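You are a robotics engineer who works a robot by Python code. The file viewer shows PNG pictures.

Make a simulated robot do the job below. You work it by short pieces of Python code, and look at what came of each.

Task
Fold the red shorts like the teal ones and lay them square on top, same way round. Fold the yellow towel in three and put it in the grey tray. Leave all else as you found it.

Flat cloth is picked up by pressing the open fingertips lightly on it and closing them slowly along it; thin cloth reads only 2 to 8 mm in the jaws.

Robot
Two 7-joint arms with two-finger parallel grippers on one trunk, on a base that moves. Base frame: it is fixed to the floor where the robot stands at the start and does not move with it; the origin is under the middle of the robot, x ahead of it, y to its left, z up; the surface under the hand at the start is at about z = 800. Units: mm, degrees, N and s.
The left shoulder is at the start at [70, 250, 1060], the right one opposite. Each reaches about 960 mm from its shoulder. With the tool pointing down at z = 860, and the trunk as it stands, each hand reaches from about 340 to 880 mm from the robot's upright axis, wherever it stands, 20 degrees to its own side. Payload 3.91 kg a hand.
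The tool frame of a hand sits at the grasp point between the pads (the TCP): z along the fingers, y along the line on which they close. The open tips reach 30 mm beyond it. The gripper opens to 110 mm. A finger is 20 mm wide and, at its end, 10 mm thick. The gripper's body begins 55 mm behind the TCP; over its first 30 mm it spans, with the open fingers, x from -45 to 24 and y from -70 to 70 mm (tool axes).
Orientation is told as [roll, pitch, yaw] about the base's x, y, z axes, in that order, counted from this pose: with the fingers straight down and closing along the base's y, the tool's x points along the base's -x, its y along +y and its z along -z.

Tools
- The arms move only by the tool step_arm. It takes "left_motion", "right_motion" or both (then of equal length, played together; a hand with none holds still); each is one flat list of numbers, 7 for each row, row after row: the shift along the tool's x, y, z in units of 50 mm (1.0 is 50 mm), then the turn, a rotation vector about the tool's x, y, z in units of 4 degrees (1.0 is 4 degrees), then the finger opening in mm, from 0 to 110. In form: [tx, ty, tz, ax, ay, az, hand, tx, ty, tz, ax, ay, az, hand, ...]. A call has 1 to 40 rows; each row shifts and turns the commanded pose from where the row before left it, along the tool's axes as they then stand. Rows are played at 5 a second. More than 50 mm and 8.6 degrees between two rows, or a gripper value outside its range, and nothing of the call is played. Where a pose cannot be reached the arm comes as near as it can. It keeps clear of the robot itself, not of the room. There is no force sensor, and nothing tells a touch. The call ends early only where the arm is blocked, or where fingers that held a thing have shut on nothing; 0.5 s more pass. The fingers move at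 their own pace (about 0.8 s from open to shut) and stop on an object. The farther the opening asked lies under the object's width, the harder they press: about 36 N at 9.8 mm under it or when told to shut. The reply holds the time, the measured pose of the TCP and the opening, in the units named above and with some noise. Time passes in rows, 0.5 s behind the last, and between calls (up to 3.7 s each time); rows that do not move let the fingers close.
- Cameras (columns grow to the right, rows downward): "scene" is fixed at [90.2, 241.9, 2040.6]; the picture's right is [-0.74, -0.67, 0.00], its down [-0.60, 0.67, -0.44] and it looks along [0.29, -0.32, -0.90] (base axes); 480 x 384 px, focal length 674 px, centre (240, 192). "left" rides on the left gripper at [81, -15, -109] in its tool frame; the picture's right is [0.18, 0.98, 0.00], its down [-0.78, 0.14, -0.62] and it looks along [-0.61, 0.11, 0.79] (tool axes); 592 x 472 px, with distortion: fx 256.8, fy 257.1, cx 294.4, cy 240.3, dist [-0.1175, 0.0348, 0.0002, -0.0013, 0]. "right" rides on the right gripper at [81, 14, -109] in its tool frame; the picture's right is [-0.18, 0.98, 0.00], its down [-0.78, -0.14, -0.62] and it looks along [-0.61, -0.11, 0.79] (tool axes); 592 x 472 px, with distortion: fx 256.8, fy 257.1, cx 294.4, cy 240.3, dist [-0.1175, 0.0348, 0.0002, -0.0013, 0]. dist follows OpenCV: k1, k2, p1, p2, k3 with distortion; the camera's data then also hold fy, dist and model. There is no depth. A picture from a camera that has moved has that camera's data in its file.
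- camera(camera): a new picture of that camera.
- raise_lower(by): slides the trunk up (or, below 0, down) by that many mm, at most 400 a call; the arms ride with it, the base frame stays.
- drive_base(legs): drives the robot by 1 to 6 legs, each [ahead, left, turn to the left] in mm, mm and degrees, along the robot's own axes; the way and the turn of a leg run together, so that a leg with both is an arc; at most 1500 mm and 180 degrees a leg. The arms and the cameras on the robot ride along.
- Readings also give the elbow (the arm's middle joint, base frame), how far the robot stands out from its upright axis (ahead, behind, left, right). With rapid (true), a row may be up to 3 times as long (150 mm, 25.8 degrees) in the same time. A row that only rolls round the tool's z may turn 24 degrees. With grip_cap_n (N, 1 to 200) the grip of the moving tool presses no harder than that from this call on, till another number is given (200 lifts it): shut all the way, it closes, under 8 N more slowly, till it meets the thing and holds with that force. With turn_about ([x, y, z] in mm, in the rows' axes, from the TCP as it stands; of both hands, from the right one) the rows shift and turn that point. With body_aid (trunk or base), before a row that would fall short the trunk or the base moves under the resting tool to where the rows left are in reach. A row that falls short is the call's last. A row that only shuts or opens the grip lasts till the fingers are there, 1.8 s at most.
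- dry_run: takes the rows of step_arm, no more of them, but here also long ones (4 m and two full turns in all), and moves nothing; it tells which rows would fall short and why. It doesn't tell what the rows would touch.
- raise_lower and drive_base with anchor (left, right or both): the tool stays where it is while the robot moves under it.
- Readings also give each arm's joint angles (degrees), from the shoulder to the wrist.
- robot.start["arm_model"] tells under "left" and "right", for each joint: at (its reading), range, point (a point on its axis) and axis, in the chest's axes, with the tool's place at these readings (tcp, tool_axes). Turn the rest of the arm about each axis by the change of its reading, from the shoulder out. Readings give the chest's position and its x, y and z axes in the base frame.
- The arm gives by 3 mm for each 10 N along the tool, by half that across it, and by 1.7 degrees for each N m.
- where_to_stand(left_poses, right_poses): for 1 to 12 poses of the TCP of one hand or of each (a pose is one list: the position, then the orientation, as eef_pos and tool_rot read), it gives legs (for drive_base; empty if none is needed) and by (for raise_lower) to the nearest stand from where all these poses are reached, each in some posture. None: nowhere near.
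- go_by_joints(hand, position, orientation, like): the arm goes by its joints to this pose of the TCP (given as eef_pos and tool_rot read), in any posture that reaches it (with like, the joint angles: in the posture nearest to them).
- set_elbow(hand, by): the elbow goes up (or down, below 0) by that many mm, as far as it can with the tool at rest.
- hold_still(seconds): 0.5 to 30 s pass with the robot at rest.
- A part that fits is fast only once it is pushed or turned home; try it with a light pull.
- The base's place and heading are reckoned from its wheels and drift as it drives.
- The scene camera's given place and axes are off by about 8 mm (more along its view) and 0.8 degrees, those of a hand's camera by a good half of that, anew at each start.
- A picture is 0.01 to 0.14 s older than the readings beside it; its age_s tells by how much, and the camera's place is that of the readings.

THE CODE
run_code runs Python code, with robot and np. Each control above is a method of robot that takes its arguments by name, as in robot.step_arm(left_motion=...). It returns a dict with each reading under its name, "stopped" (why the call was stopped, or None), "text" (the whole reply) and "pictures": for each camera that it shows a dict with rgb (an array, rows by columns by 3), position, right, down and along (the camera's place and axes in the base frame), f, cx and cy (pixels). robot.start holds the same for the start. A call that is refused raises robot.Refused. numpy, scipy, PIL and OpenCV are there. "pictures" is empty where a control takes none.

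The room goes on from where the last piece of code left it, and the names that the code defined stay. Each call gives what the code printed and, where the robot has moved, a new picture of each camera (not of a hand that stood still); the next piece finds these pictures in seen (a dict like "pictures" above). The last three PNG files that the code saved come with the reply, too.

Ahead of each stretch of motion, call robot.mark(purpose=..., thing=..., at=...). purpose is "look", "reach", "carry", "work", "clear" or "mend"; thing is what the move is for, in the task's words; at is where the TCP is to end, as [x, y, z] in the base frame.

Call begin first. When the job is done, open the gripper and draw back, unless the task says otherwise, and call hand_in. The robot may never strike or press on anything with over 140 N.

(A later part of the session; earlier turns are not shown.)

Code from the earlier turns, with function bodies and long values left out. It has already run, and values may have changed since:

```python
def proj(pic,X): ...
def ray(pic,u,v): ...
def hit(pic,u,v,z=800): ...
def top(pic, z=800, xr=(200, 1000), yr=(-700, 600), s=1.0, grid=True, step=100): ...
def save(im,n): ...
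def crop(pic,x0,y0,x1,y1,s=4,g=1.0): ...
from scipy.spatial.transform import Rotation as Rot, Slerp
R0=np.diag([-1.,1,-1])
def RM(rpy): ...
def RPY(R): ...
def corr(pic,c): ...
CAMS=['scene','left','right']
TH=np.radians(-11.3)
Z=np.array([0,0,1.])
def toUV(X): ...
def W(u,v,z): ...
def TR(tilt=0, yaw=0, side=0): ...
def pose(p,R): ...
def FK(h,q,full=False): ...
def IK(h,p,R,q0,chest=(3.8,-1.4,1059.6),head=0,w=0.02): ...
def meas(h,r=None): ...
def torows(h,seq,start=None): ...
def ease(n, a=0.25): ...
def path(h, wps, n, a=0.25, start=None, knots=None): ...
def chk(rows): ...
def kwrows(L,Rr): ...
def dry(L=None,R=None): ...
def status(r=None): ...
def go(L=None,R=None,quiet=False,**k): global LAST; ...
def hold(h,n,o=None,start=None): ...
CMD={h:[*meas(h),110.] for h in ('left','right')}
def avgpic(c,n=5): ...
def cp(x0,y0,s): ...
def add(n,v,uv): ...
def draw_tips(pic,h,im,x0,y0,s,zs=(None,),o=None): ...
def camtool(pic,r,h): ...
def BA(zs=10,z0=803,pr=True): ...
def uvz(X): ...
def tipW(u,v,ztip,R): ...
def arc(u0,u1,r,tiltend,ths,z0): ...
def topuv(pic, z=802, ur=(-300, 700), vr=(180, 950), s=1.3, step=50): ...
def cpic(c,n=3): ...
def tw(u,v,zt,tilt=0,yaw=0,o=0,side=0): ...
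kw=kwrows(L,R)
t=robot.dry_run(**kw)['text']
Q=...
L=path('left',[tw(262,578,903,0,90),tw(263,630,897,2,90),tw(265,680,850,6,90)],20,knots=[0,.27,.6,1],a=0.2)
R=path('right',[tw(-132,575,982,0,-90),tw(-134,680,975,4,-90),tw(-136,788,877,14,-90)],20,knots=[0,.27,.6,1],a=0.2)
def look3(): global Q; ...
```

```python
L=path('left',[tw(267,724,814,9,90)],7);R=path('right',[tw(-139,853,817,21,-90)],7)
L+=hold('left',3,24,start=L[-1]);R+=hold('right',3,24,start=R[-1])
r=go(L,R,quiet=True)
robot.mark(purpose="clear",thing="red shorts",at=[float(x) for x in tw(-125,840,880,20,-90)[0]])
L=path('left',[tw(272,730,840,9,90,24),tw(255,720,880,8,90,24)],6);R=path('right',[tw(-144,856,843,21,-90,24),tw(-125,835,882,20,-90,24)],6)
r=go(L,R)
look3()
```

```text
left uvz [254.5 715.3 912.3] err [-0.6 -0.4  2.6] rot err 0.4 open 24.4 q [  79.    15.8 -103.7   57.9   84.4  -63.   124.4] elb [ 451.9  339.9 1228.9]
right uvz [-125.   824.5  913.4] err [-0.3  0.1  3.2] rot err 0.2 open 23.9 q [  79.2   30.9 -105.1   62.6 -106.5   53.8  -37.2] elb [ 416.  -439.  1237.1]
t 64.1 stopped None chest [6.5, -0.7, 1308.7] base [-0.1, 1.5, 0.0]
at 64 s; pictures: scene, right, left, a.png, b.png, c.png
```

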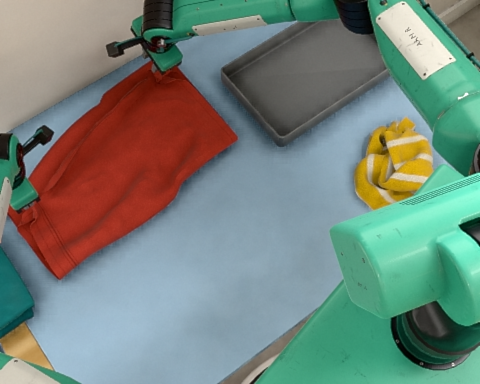

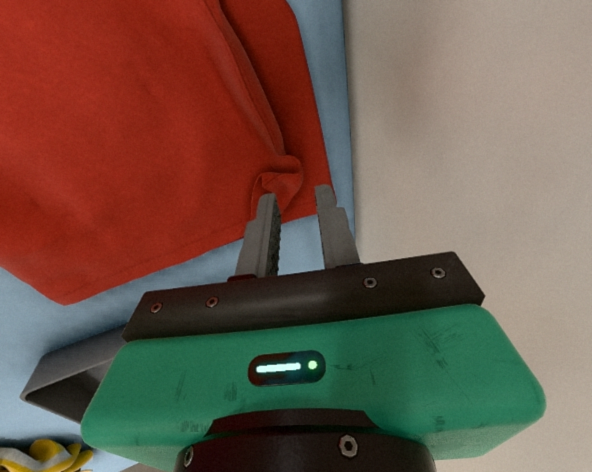

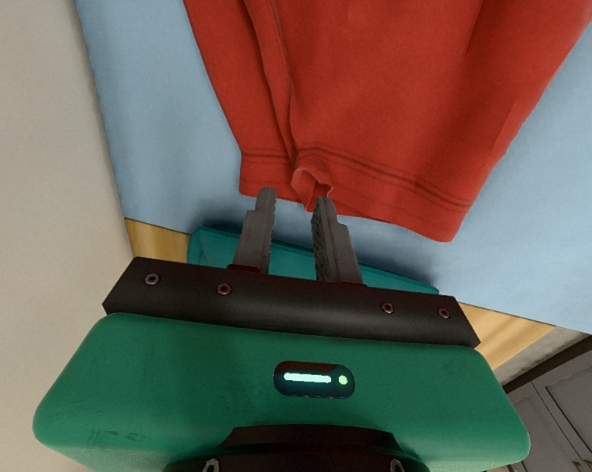

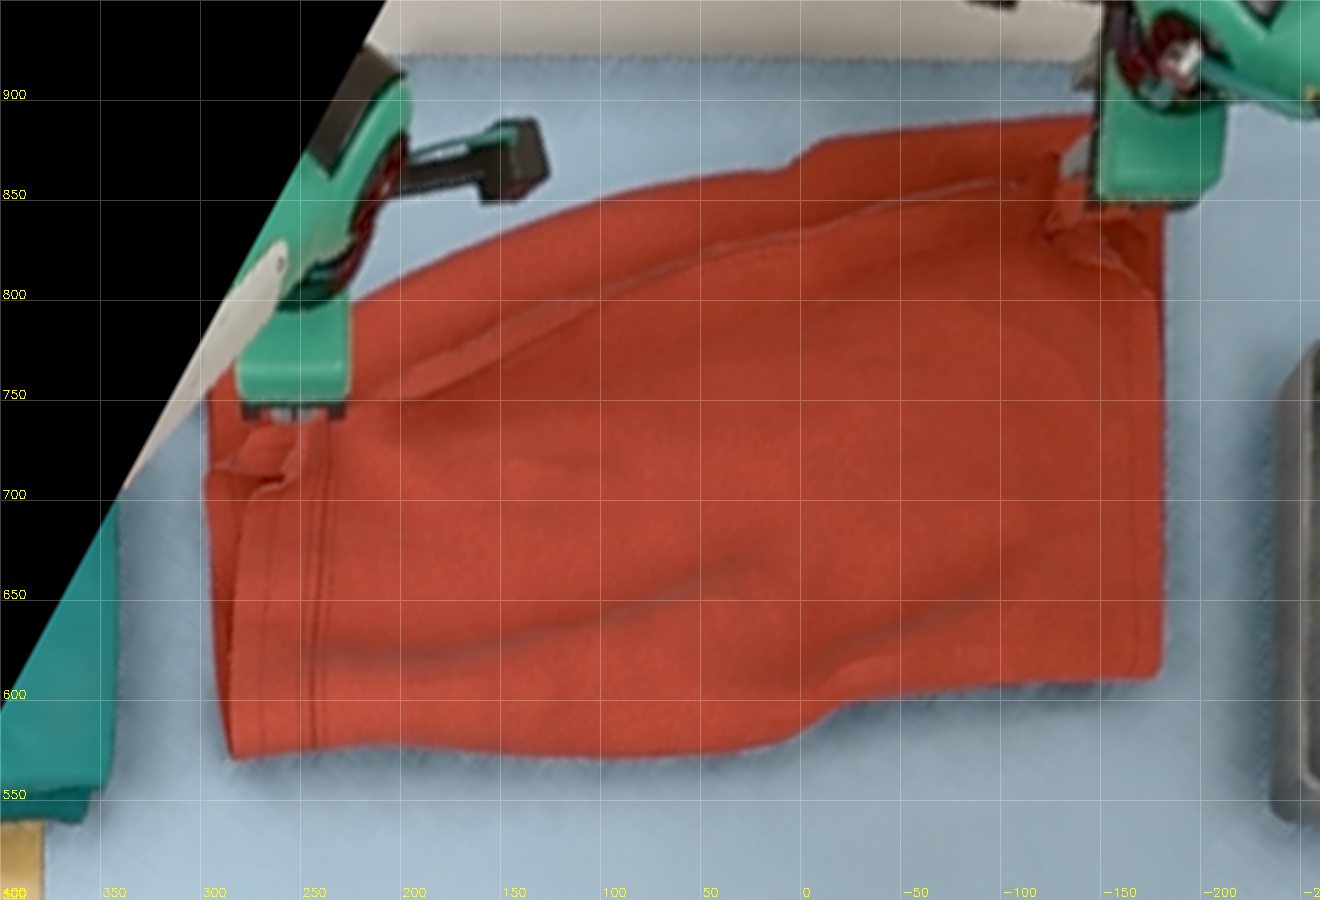

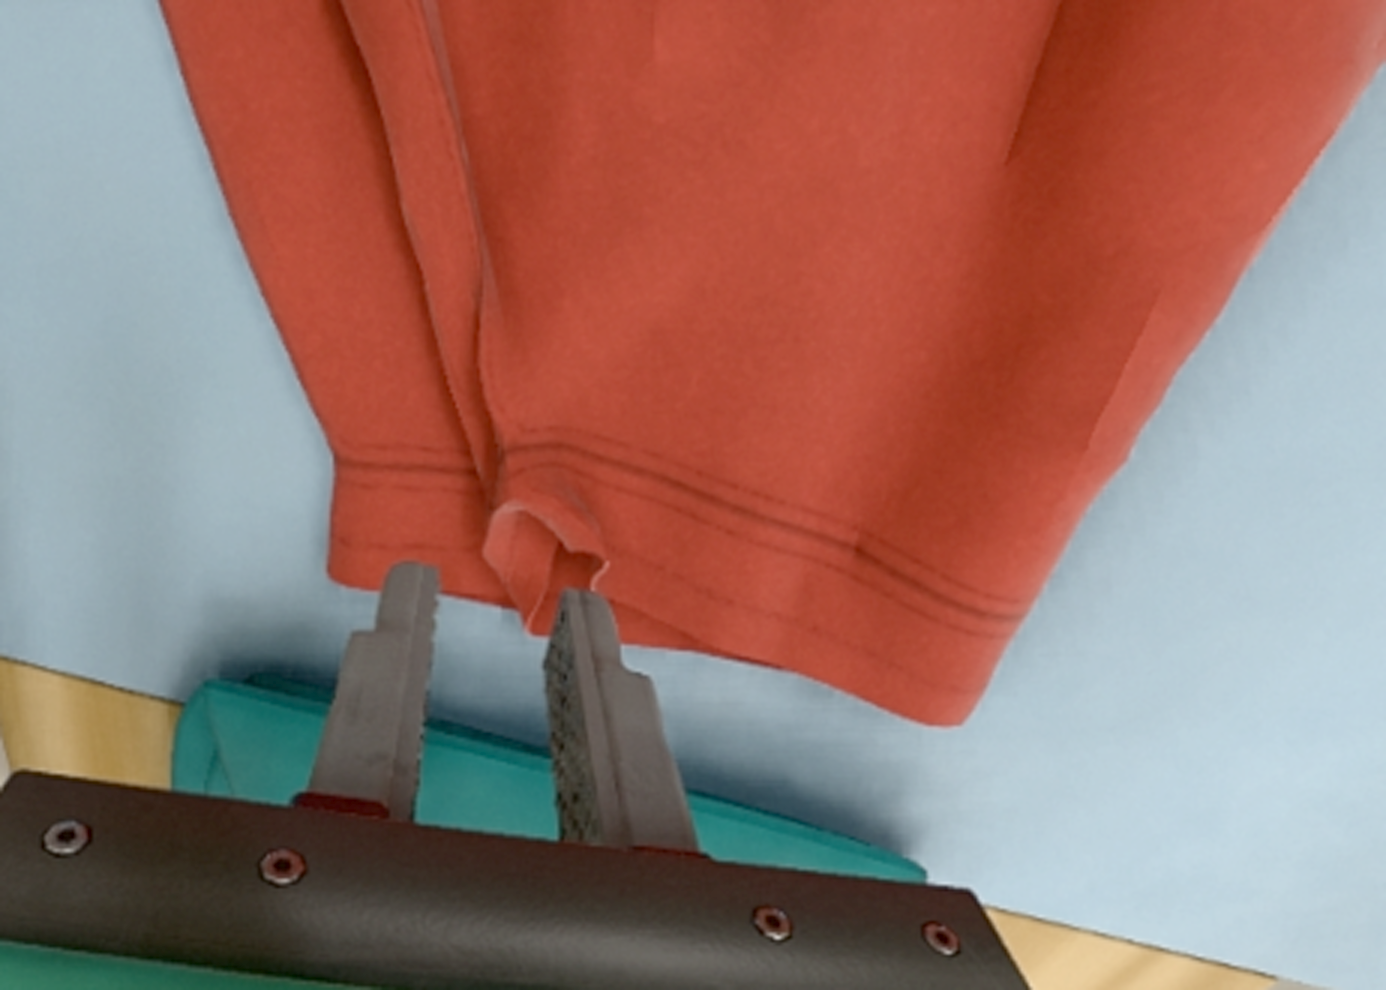

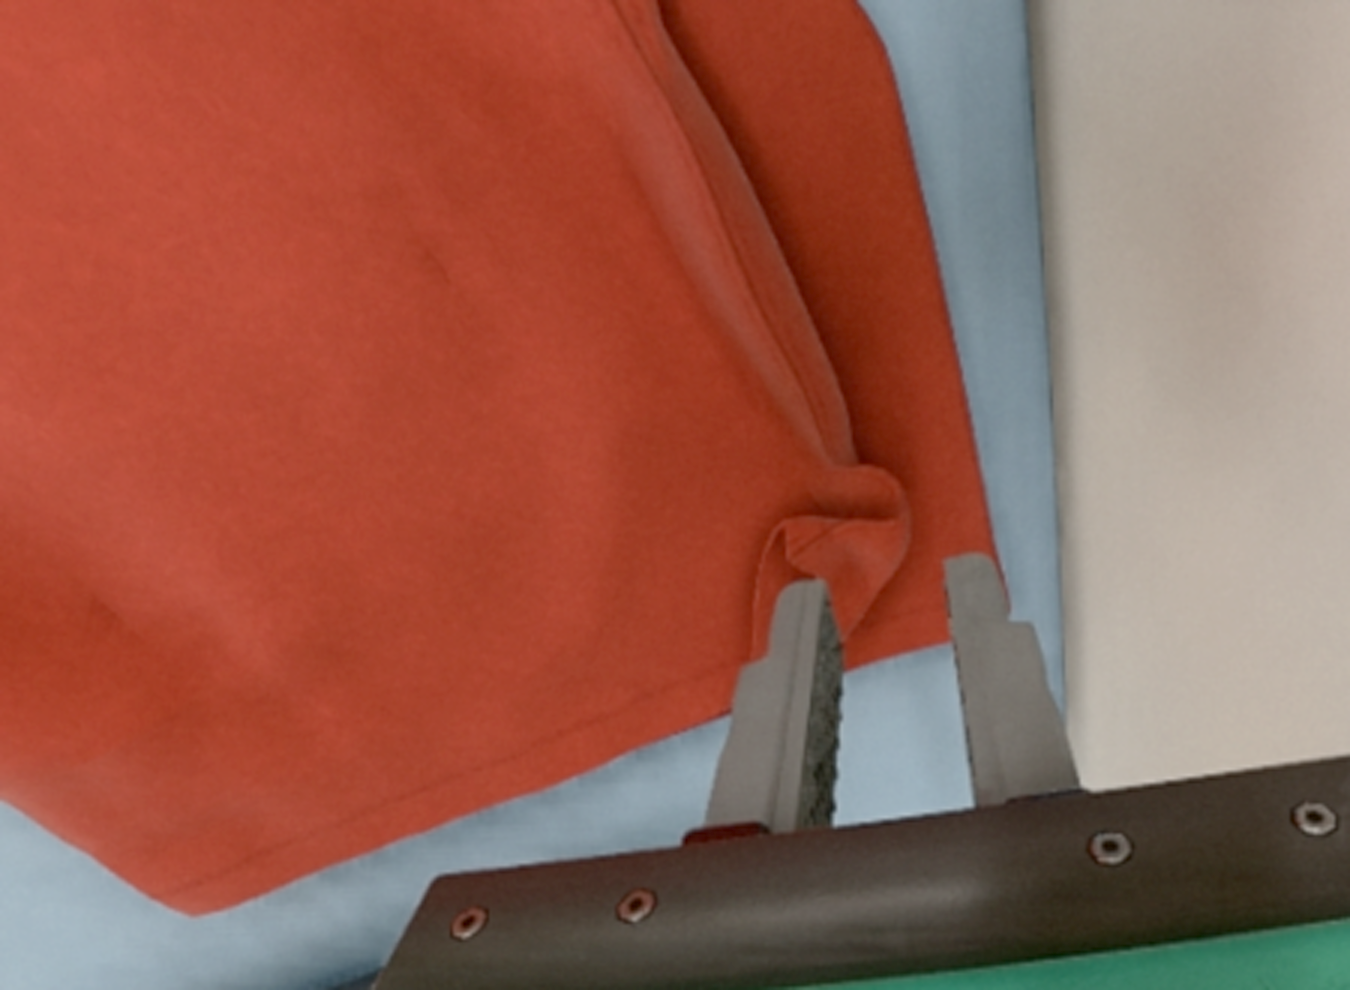

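```python
def TR2(tilt=0,yaw=0,side=0):
    # lean about the closing axis first, then turn about the vertical
    return Rot.from_rotvec(Z*(TH+np.radians(yaw))).as_matrix()@Rot.from_euler('xy',[side,-tilt],degrees=True).as_matrix()@R0
def tw2(u,v,zt,tilt=0,yaw=0,o=0,side=0):
    Rm=TR2(tilt,yaw,side);return (tipW(u,v,zt,Rm),Rm,o)
L=path('left',[tw2(212,690,850,10,28,85),tw2(210,692,818,12,24,90)],15,knots=[0,.8,1],a=0.15)
R=path('right',[tw2(-92,788,850,17,-6,85),tw2(-92,790,820,20,0,90)],15,knots=[0,.8,1],a=0.15)
L+=path('left',[tw2(213,704,810.5,12,24,90),tw2(232,790,810.5,14,24,90),tw2(234,797,835,14,24,90)],13,start=L[-1],a=0.1)
R+=path('right',[tw2(-94,802,812.5,20,0,90),tw2(-110,882,812.5,22,0,90),tw2(-112,886,838,22,0,90)],13,start=R[-1],a=0.1)
L+=path('left',[tw2(228,780,885,14,22,90)],4,start=L[-1]);R+=path('right',[tw2(-108,865,890,22,0,90)],4,start=R[-1])
kw=kwrows(L,R);t=robot.dry_run(**kw)['text'];print({k:chk(v) for k,v in kw.items()},t)
if 'every row is in reach' in t and all(chk(v)[2]<8.6 for v in kw.values()):
    robot.mark(purpose="mend",thing="red shorts",at=[float(x) for x in R[-5][0]])
    r=go(L,R);look3()
```

```text
{'left_motion': (32, np.float64(16.4), np.float64(5.9)), 'right_motion': (32, np.float64(17.4), np.float64(8.0))} left hand would fall short: row 25 (row 25: joint 4 at its end (1 is at the shoulder); short by 4.0 mm and 0.0 degrees; another posture of the arm reaches the last pose; with body_aid the robot looks for a place from which the rows are in reach)
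at 64 s; pictures: scene
```

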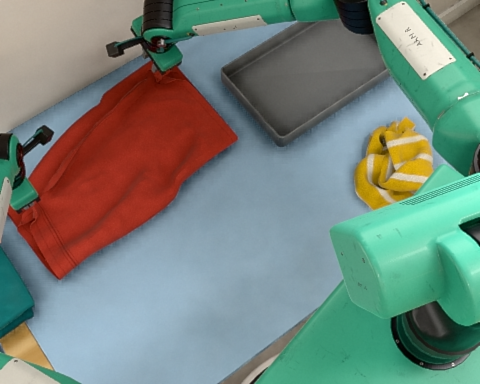

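```python
L=path('left',[tw2(212,690,850,15,28,85),tw2(210,692,819,18,24,90)],15,knots=[0,.8,1],a=0.15)
L+=path('left',[tw2(213,704,811.5,19,24,90),tw2(232,790,812,23,24,90),tw2(234,797,837,23,24,90)],13,start=L[-1],a=0.1)
L+=path('left',[tw2(228,780,888,21,22,90)],4,start=L[-1])
kw=kwrows(L,R);t=robot.dry_run(**kw)['text'];print({k:chk(v) for k,v in kw.items()},t)
if 'every row is in reach' in t and all(chk(v)[2]<8.6 for v in kw.values()):
    robot.mark(purpose="mend",thing="red shorts",at=[float(x) for x in R[-5][0]])
    r=go(L,R);look3()
```

```text
{'left_motion': (32, np.float64(16.7), np.float64(5.9)), 'right_motion': (32, np.float64(17.4), np.float64(8.0))} every row is in reach
left uvz [223.  769.1 918.4] err [-1.1 -0.7  2.4] rot err 0.2 open 89.8 q [  80.9    6.7 -111.    50.2   76.4  -56.1   64.3] elb [ 463.1  278.1 1240.1]
right uvz [-107.8  853.3  920.7] err [-0.4  0.3  2.9] rot err 0.2 open 88.9 q [  81.7   25.5 -110.6   54.8 -100.3   50.1 -130.1] elb [ 433.8 -405.2 1249.8]
t 71.6 stopped None chest [6.7, -0.8, 1309.8] base [-0.1, 1.5, 0.0]
at 72 s; pictures: scene, right, left, a.png, b.png, c.png
```

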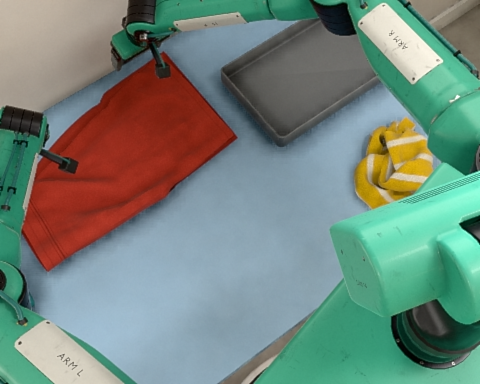

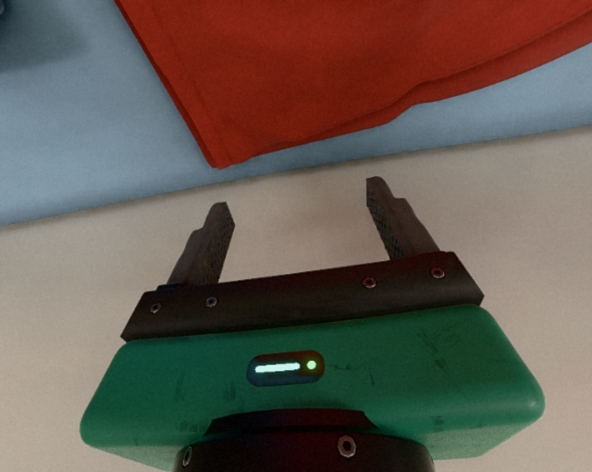

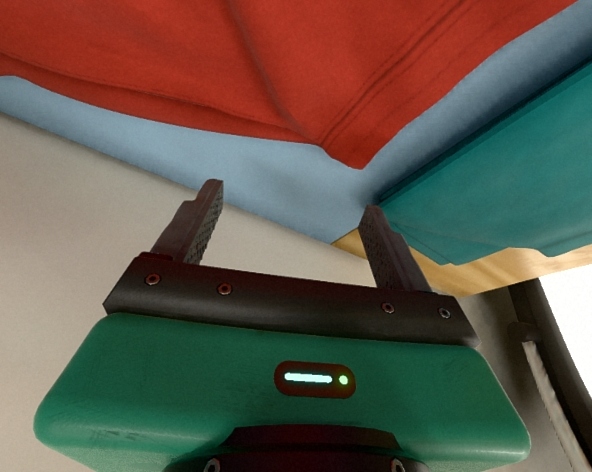

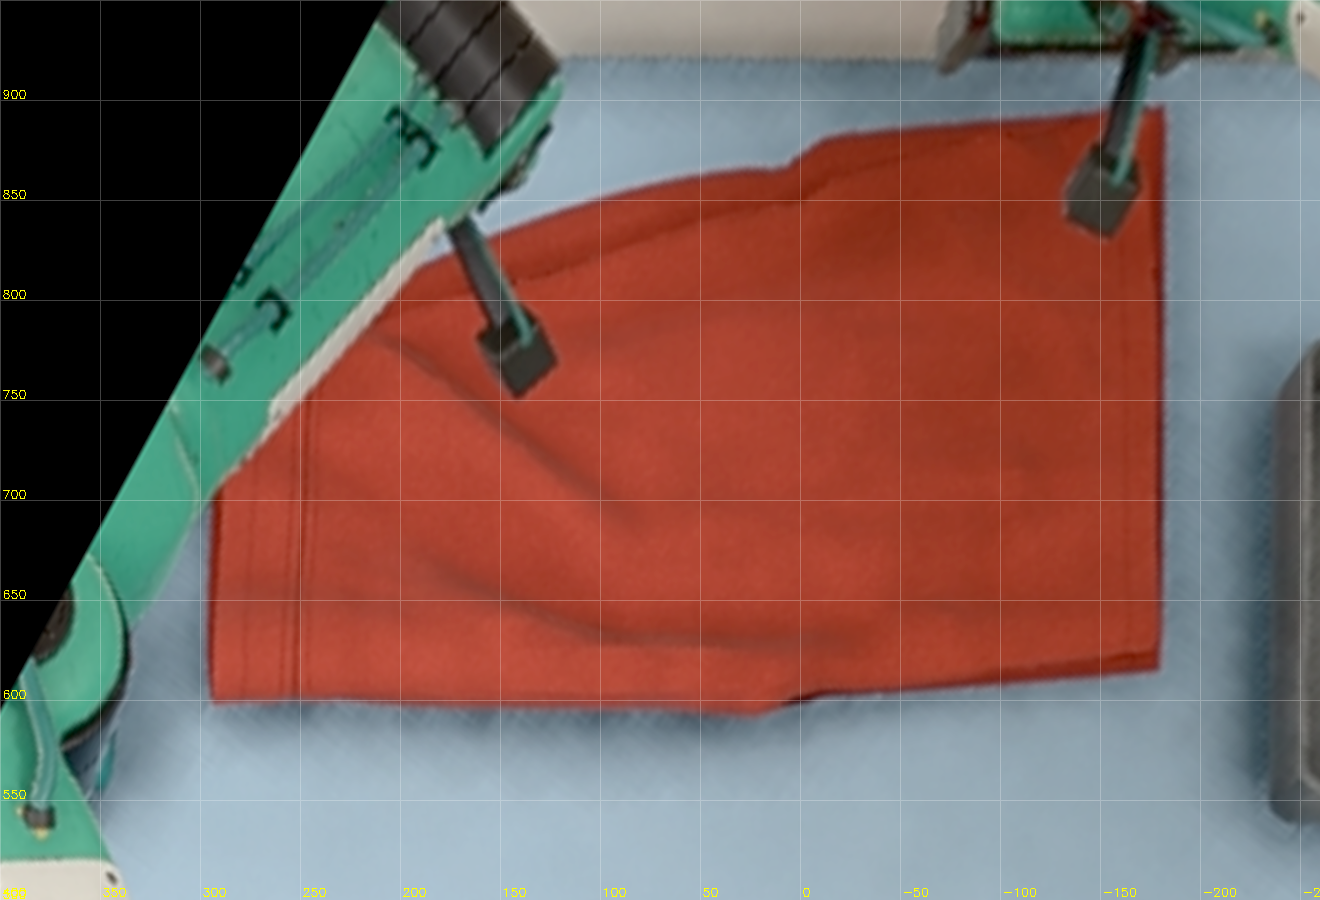

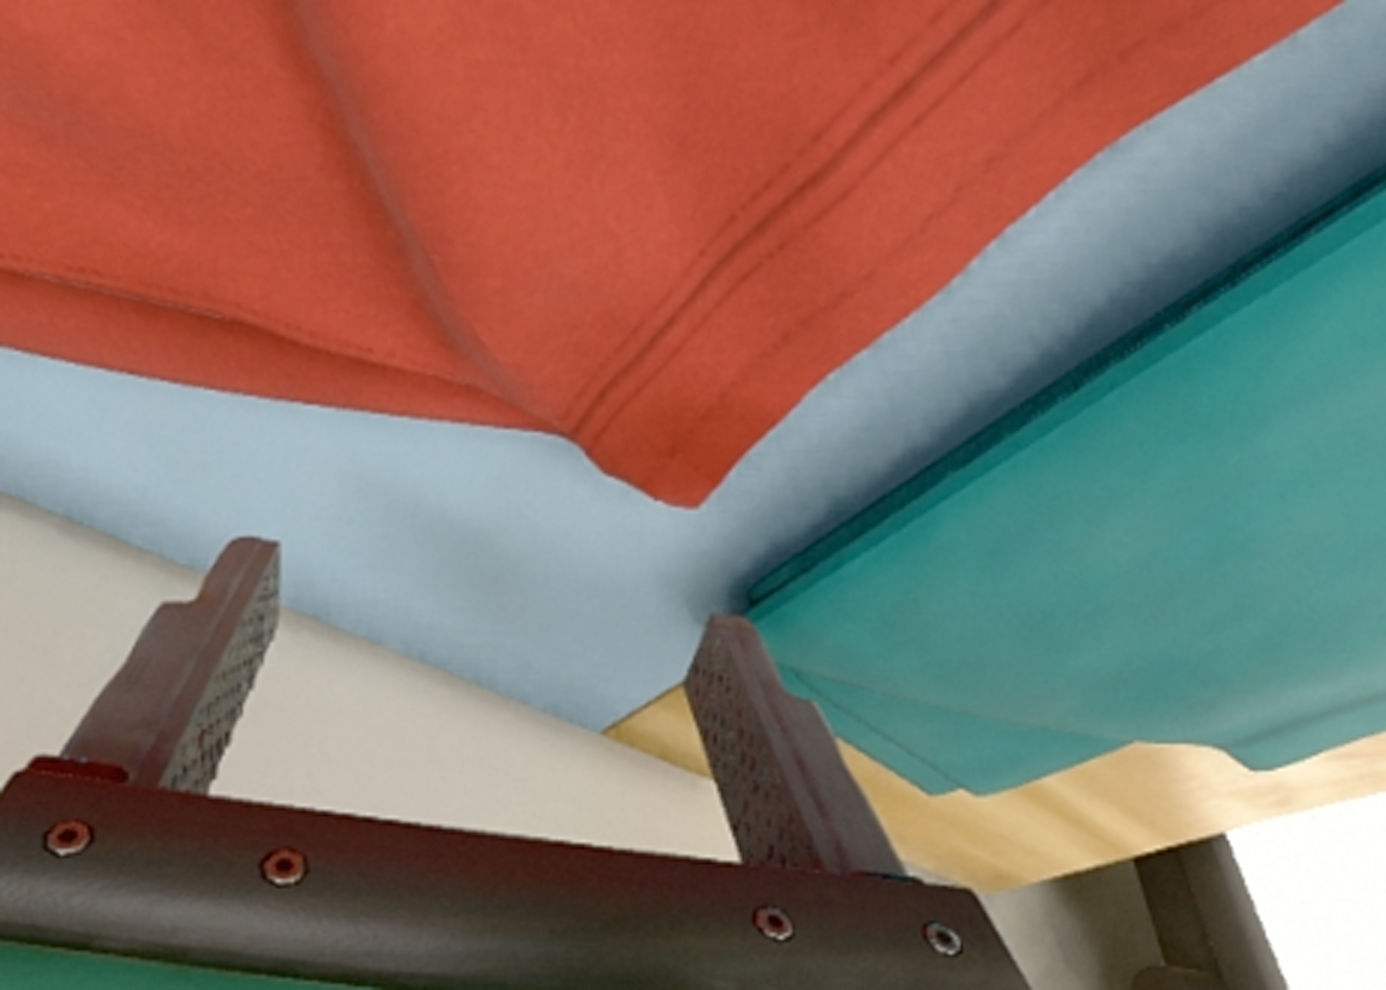

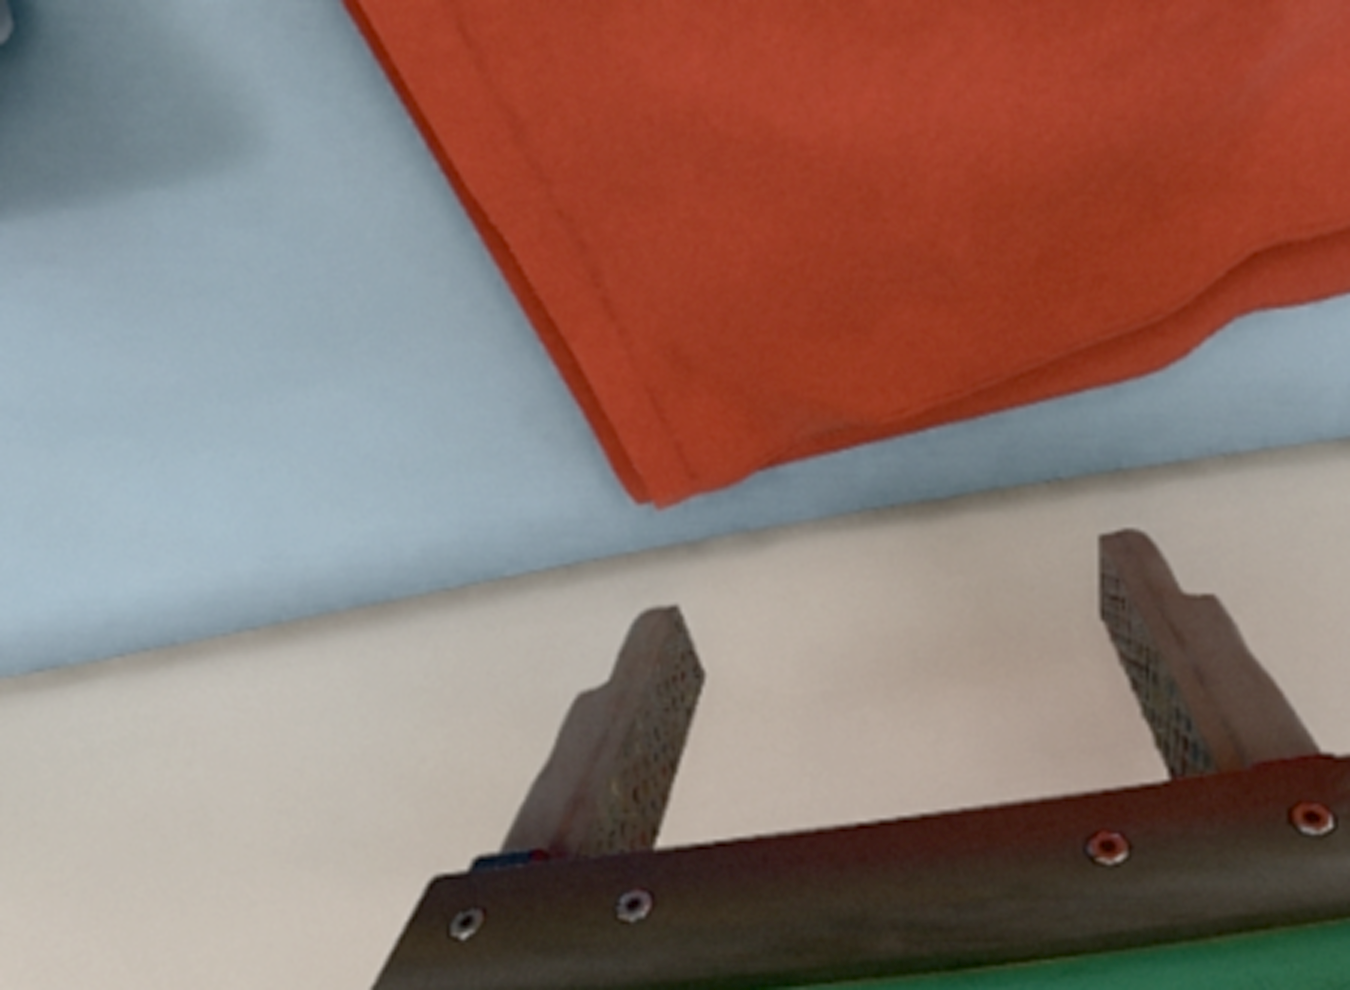

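```python
um=27
L=path('left',[tw2(90,640,885,5,6,62),tw2(um,604,850,0,0,56)],12)
R=path('right',[tw2(um,815,885,6,0,60)],12)
kw=kwrows(L,R);t=robot.dry_run(**kw)['text'];print({k:chk(v) for k,v in kw.items()},t)
if 'every row is in reach' in t:
    robot.mark(purpose="reach",thing="red shorts",at=[float(x) for x in W(um,604,832)])
    r=go(L,R);print(r['stands out'])
    Q={c:cpic(c) for c in CAMS}
    save(topuv(Q['scene'],z=806,ur=(-260,400),vr=(500,950),s=2),'a.png')
    im=crop(Q['left'],150,60,450,300,4,0.7);save(draw_tips(Q['left'],'left',im,150,60,4,(805,)),'b.png')
    save(topuv(Q['right'],z=804,ur=(-120,180),vr=(720,930),s=4,step=20),'c.png')
```

```text
{'left_motion': (12, np.float64(28.5), np.float64(3.3)), 'right_motion': (12, np.float64(14.5), np.float64(1.6))} every row is in reach
left uvz [ 25.5 603.7 882.9] err [-0.6 -1.4  2.9] rot err 0.2 open 57.8 q [  77.5   -1.2 -109.2   66.4   85.   -67.8   59.6] elb [ 458.9  222.8 1216.9]
right uvz [ 27.1 811.  917. ] err [-0.8  0.3  2.2] rot err 0.2 open 59.7 q [  78.8    7.7 -105.    37.   -88.2   66.4 -137.4] elb [ 459.9 -283.9 1227. ]
t 74.4 stopped None chest [6.4, -0.9, 1309.6] base [-0.1, 1.5, 0.0]
[840.0, 290.0, 310.0, 360.0]
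at 74 s; pictures: scene, right, left, a.png, b.png, c.png
```

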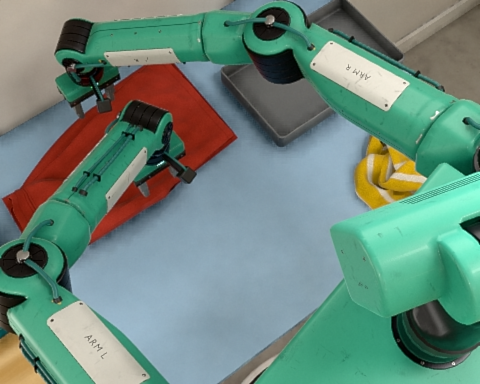

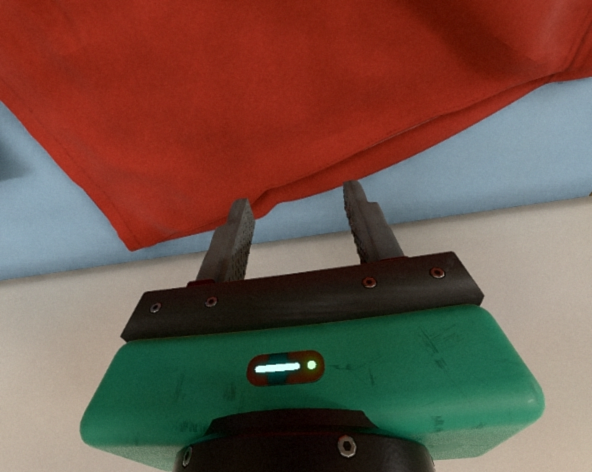

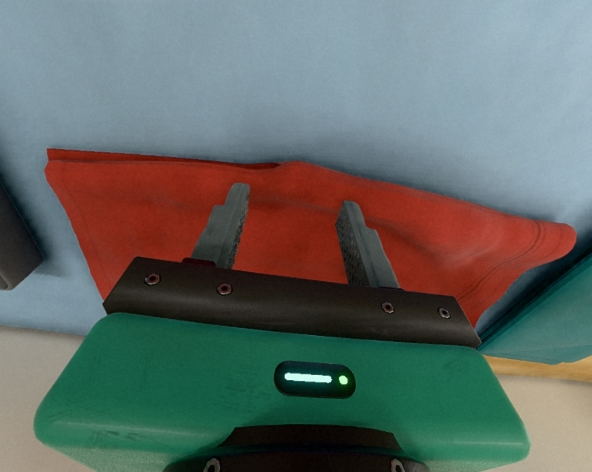

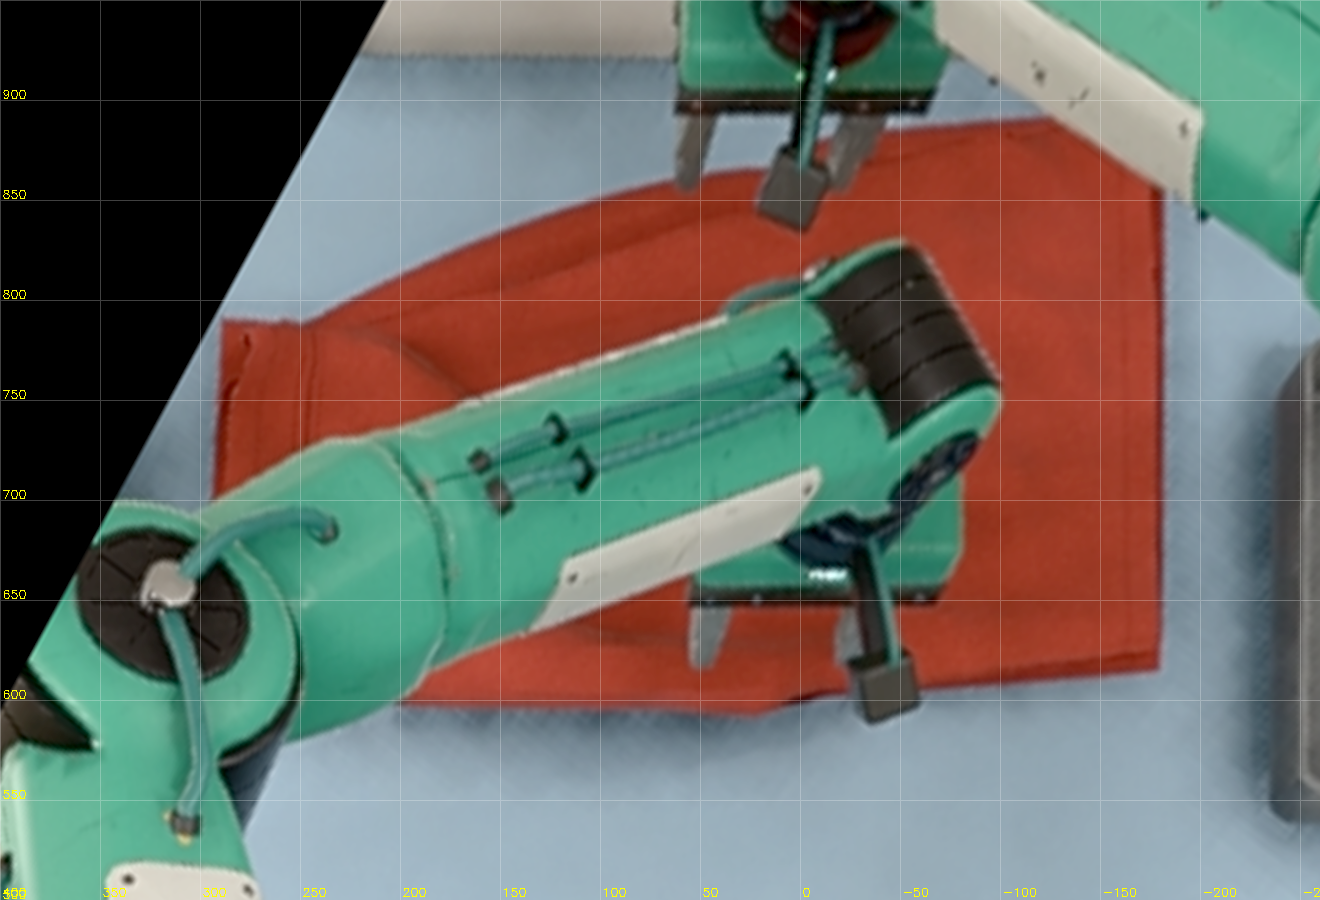

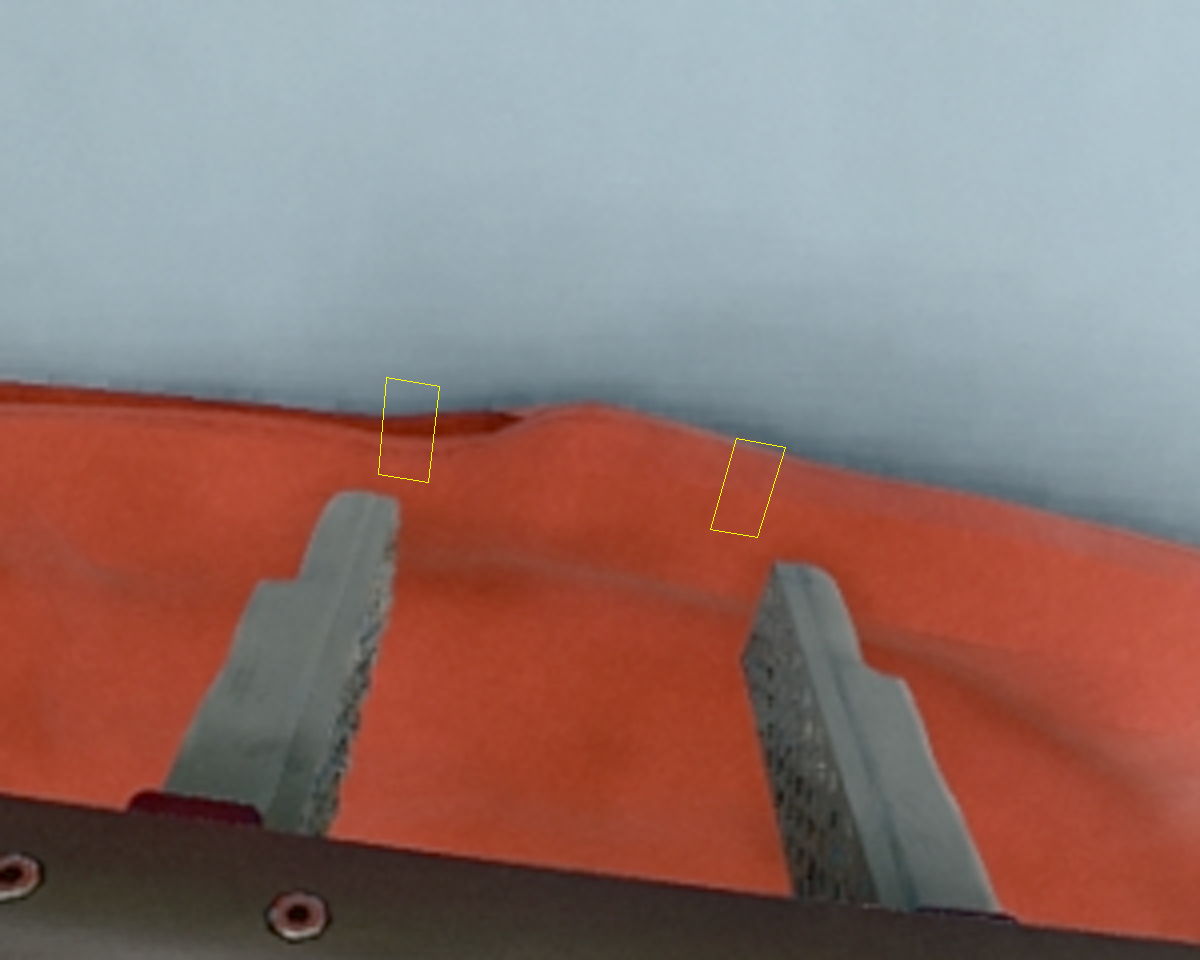

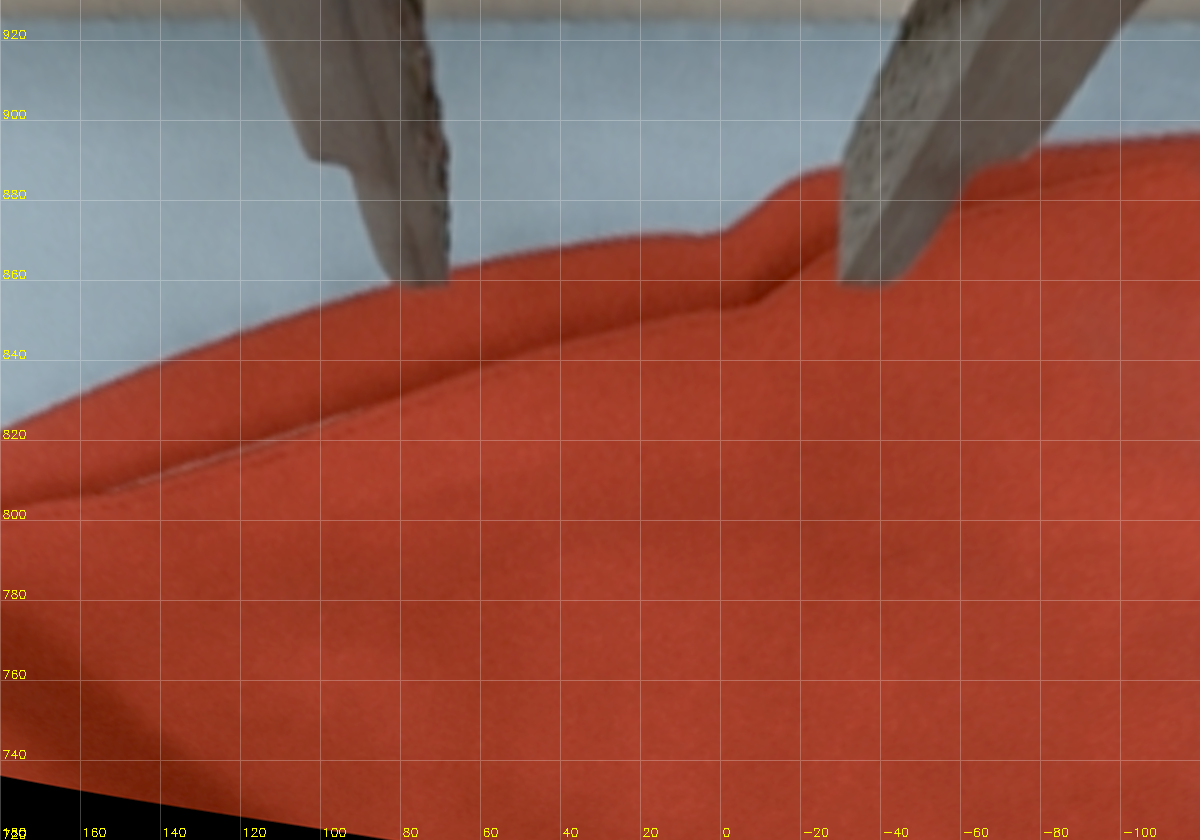

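```python
um=26
L=path('left',[(W(um,611,842),TR2(),56),(W(um,611,829),TR2(),56)],7,knots=[0,.6,1])
r=go(L)
e=meas('left')[0][2]-CMD['left'][0][2];print('z err',e)
```

```text
left uvz [ 24.4 611.8 833.3] err [ 0.4 -1.7  4.3] rot err 0.2 open 55.7 q [  72.8   -4.  -110.7   58.2   84.5  -64.5   55.4] elb [ 448.1  204.  1186. ]
right uvz [ 27.5 810.7 917.6] err [-1.   0.7  2.8] rot err 0.2 open 59.7 q [  78.8    7.6 -105.    37.   -88.2   66.4 -137.4] elb [ 459.9 -283.9 1227. ]
t 76.0 stopped None chest [6.4, -1.0, 1309.7] base [-0.1, 1.5, 0.0]
z err 4.2999999999999545
at 76 s; pictures: scene, left
```

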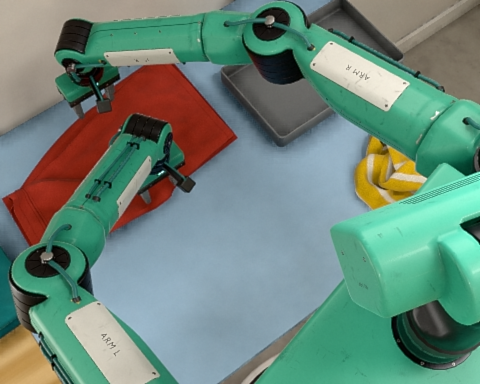

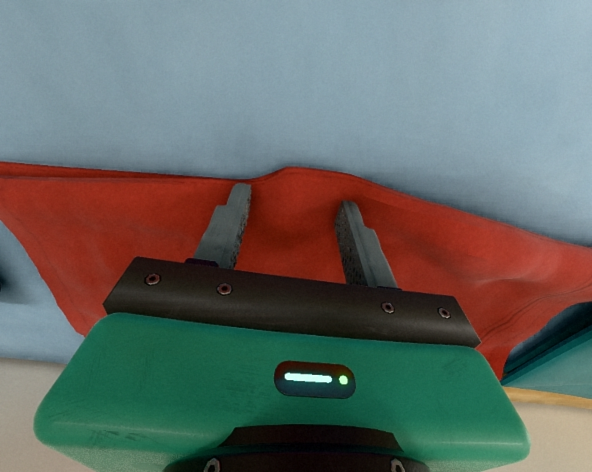

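```python
L=[(W(um,610,827),TR2(),56)]
L+=hold('left',10,0,start=L[-1])
r=go(L)
Q={c:cpic(c,2) for c in ('left','right')}
save(crop(Q['left'],150,100,450,300,4,0.7),'b.png')
```

```text
left uvz [ 24.6 610.5 832.4] err [ 0.2 -1.5  5.4] rot err 0.2 open 7.9 q [  72.7   -4.1 -110.7   58.2   84.1  -64.7   55.6] elb [ 447.9  203.2 1185.1]
right uvz [ 27.9 810.6 917.5] err [-1.1  1.1  2.7] rot err 0.2 open 59.7 q [  78.7    7.6 -105.    36.9  -88.1   66.4 -137.4] elb [ 459.9 -283.9 1227. ]
t 80.1 stopped None chest [6.1, -0.7, 1309.7] base [-0.1, 1.5, 0.0]
at 80 s; pictures: scene, left, b.png
```

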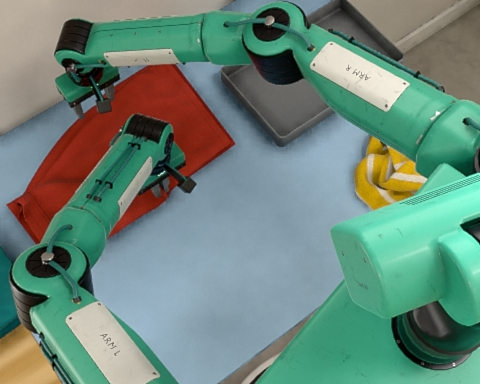

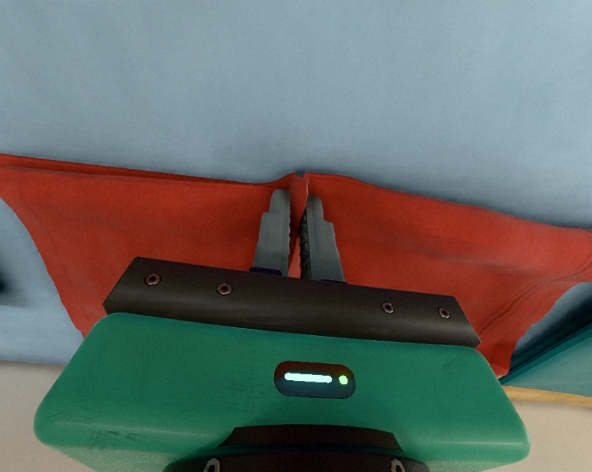

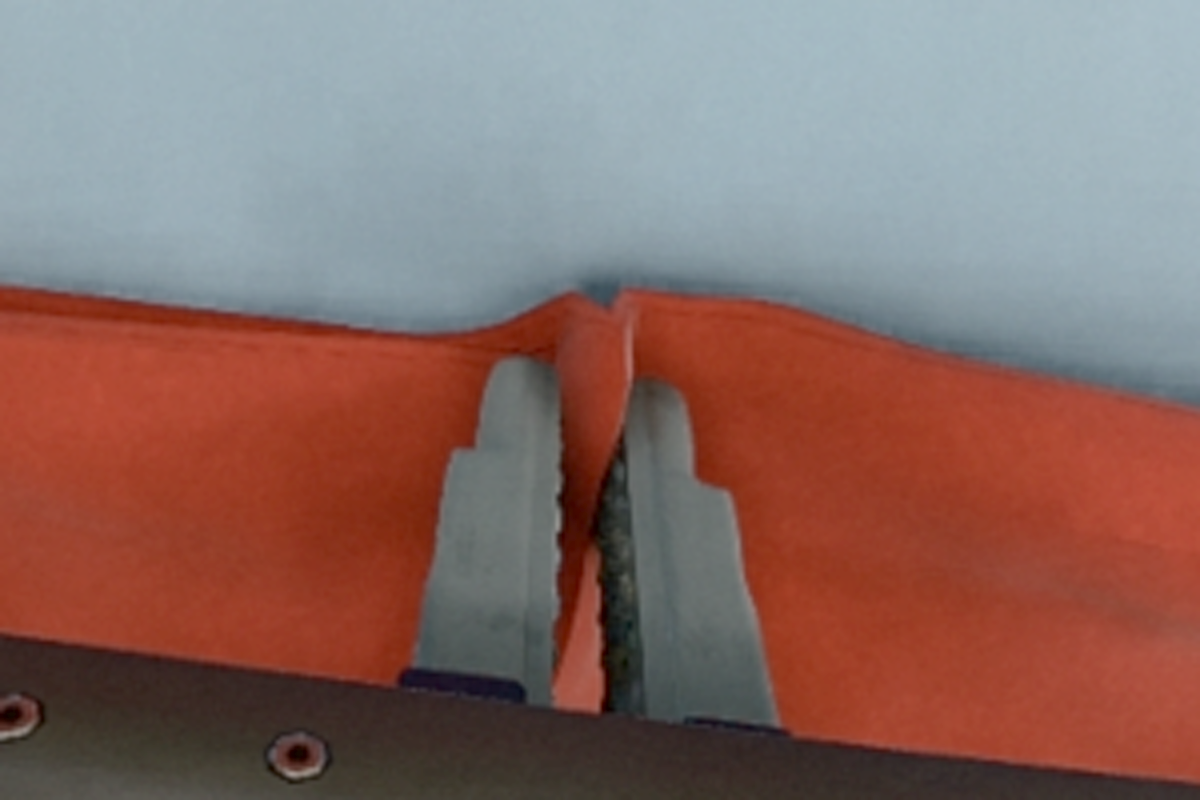

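```python
L=path('left',[(W(um,600,835),TR2(),0),(W(um,515,836),TR2(),0)],10)
R=path('right',[tw2(um,760,850,-8,10,62)],10)
R2=R+path('right',[tw2(um,765,800,-9,10,62)],4,start=R[-1])
kw=kwrows(L+hold('left',4,start=L[-1]),R2);t=robot.dry_run(**kw)['text'];print({k:chk(v) for k,v in kw.items()},t)
if 'every row is in reach' in t:
    robot.mark(purpose="work",thing="red shorts",at=[float(x) for x in L[-1][0]])
    r=go(L,R)
    Q={c:cpic(c) for c in CAMS}
    save(topuv(Q['scene'],z=806,ur=(-260,400),vr=(450,900),s=2),'a.png')
    im=crop(Q['right'],150,60,450,300,4,0.7);save(draw_tips(Q['right'],'right',im,150,60,4,(805,)),'b.png')
    save(topuv(Q['right'],z=804,ur=(-120,180),vr=(660,850),s=4,step=20),'c.png')
```

```text
{'left_motion': (14, np.float64(13.3), np.float64(0.0)), 'right_motion': (14, np.float64(15.5), np.float64(2.1))} right hand would fall short: row 13, 14 (row 13: the arm is stretched; short by 13.0 mm and 0.0 degrees; the last pose is in reach with the trunk moved by -50.0 mm; with body_aid the robot looks for a place from which the rows are in reach)
at 80 s; pictures: scene
```

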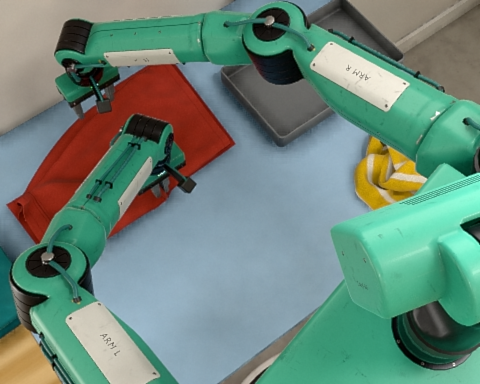

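```python
L=path('left',[(W(um,598,835),TR2(),0),(W(um,470,836),TR2(),0)],12)
R=path('right',[tw2(um,722,848,-7,10,62)],12)
R2=R+path('right',[tw2(um,728,798,-8,10,62)],4,start=R[-1])
kw=kwrows(L+hold('left',4,start=L[-1]),R2);t=robot.dry_run(**kw)['text'];print({k:chk(v) for k,v in kw.items()},t)
if 'every row is in reach' in t:
    robot.mark(purpose="work",thing="red shorts",at=[float(x) for x in L[-1][0]])
    r=go(L,R)
    Q={c:cpic(c) for c in CAMS}
    save(topuv(Q['scene'],z=806,ur=(-260,400),vr=(400,850),s=2),'a.png')
    im=crop(Q['right'],150,60,450,300,4,0.7);save(draw_tips(Q['right'],'right',im,150,60,4,(805,)),'b.png')
    save(topuv(Q['right'],z=804,ur=(-120,180),vr=(620,810),s=4,step=20),'c.png')
```

```text
{'left_motion': (16, np.float64(15.5), np.float64(0.0)), 'right_motion': (16, np.float64(15.6), np.float64(1.7))} every row is in reach
left uvz [ 24.8 469.8 839. ] err [-0.4 -1.1  3. ] rot err 0.3 open 7.8 q [  76.     4.  -116.7   89.6   73.9  -63.2   81.6] elb [ 456.   259.9 1204.1]
right uvz [ 27.2 724.6 880. ] err [-0.9  0.8  2.2] rot err 0.4 open 62.7 q [  76.4   12.  -104.9   49.2  -84.7   73.  -141.3] elb [ 453.  -313.9 1211. ]
t 83.4 stopped None chest [6.5, -0.8, 1309.2] base [-0.1, 1.5, 0.0]
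at 83 s; pictures: scene, right, left, a.png, b.png, c.png
```

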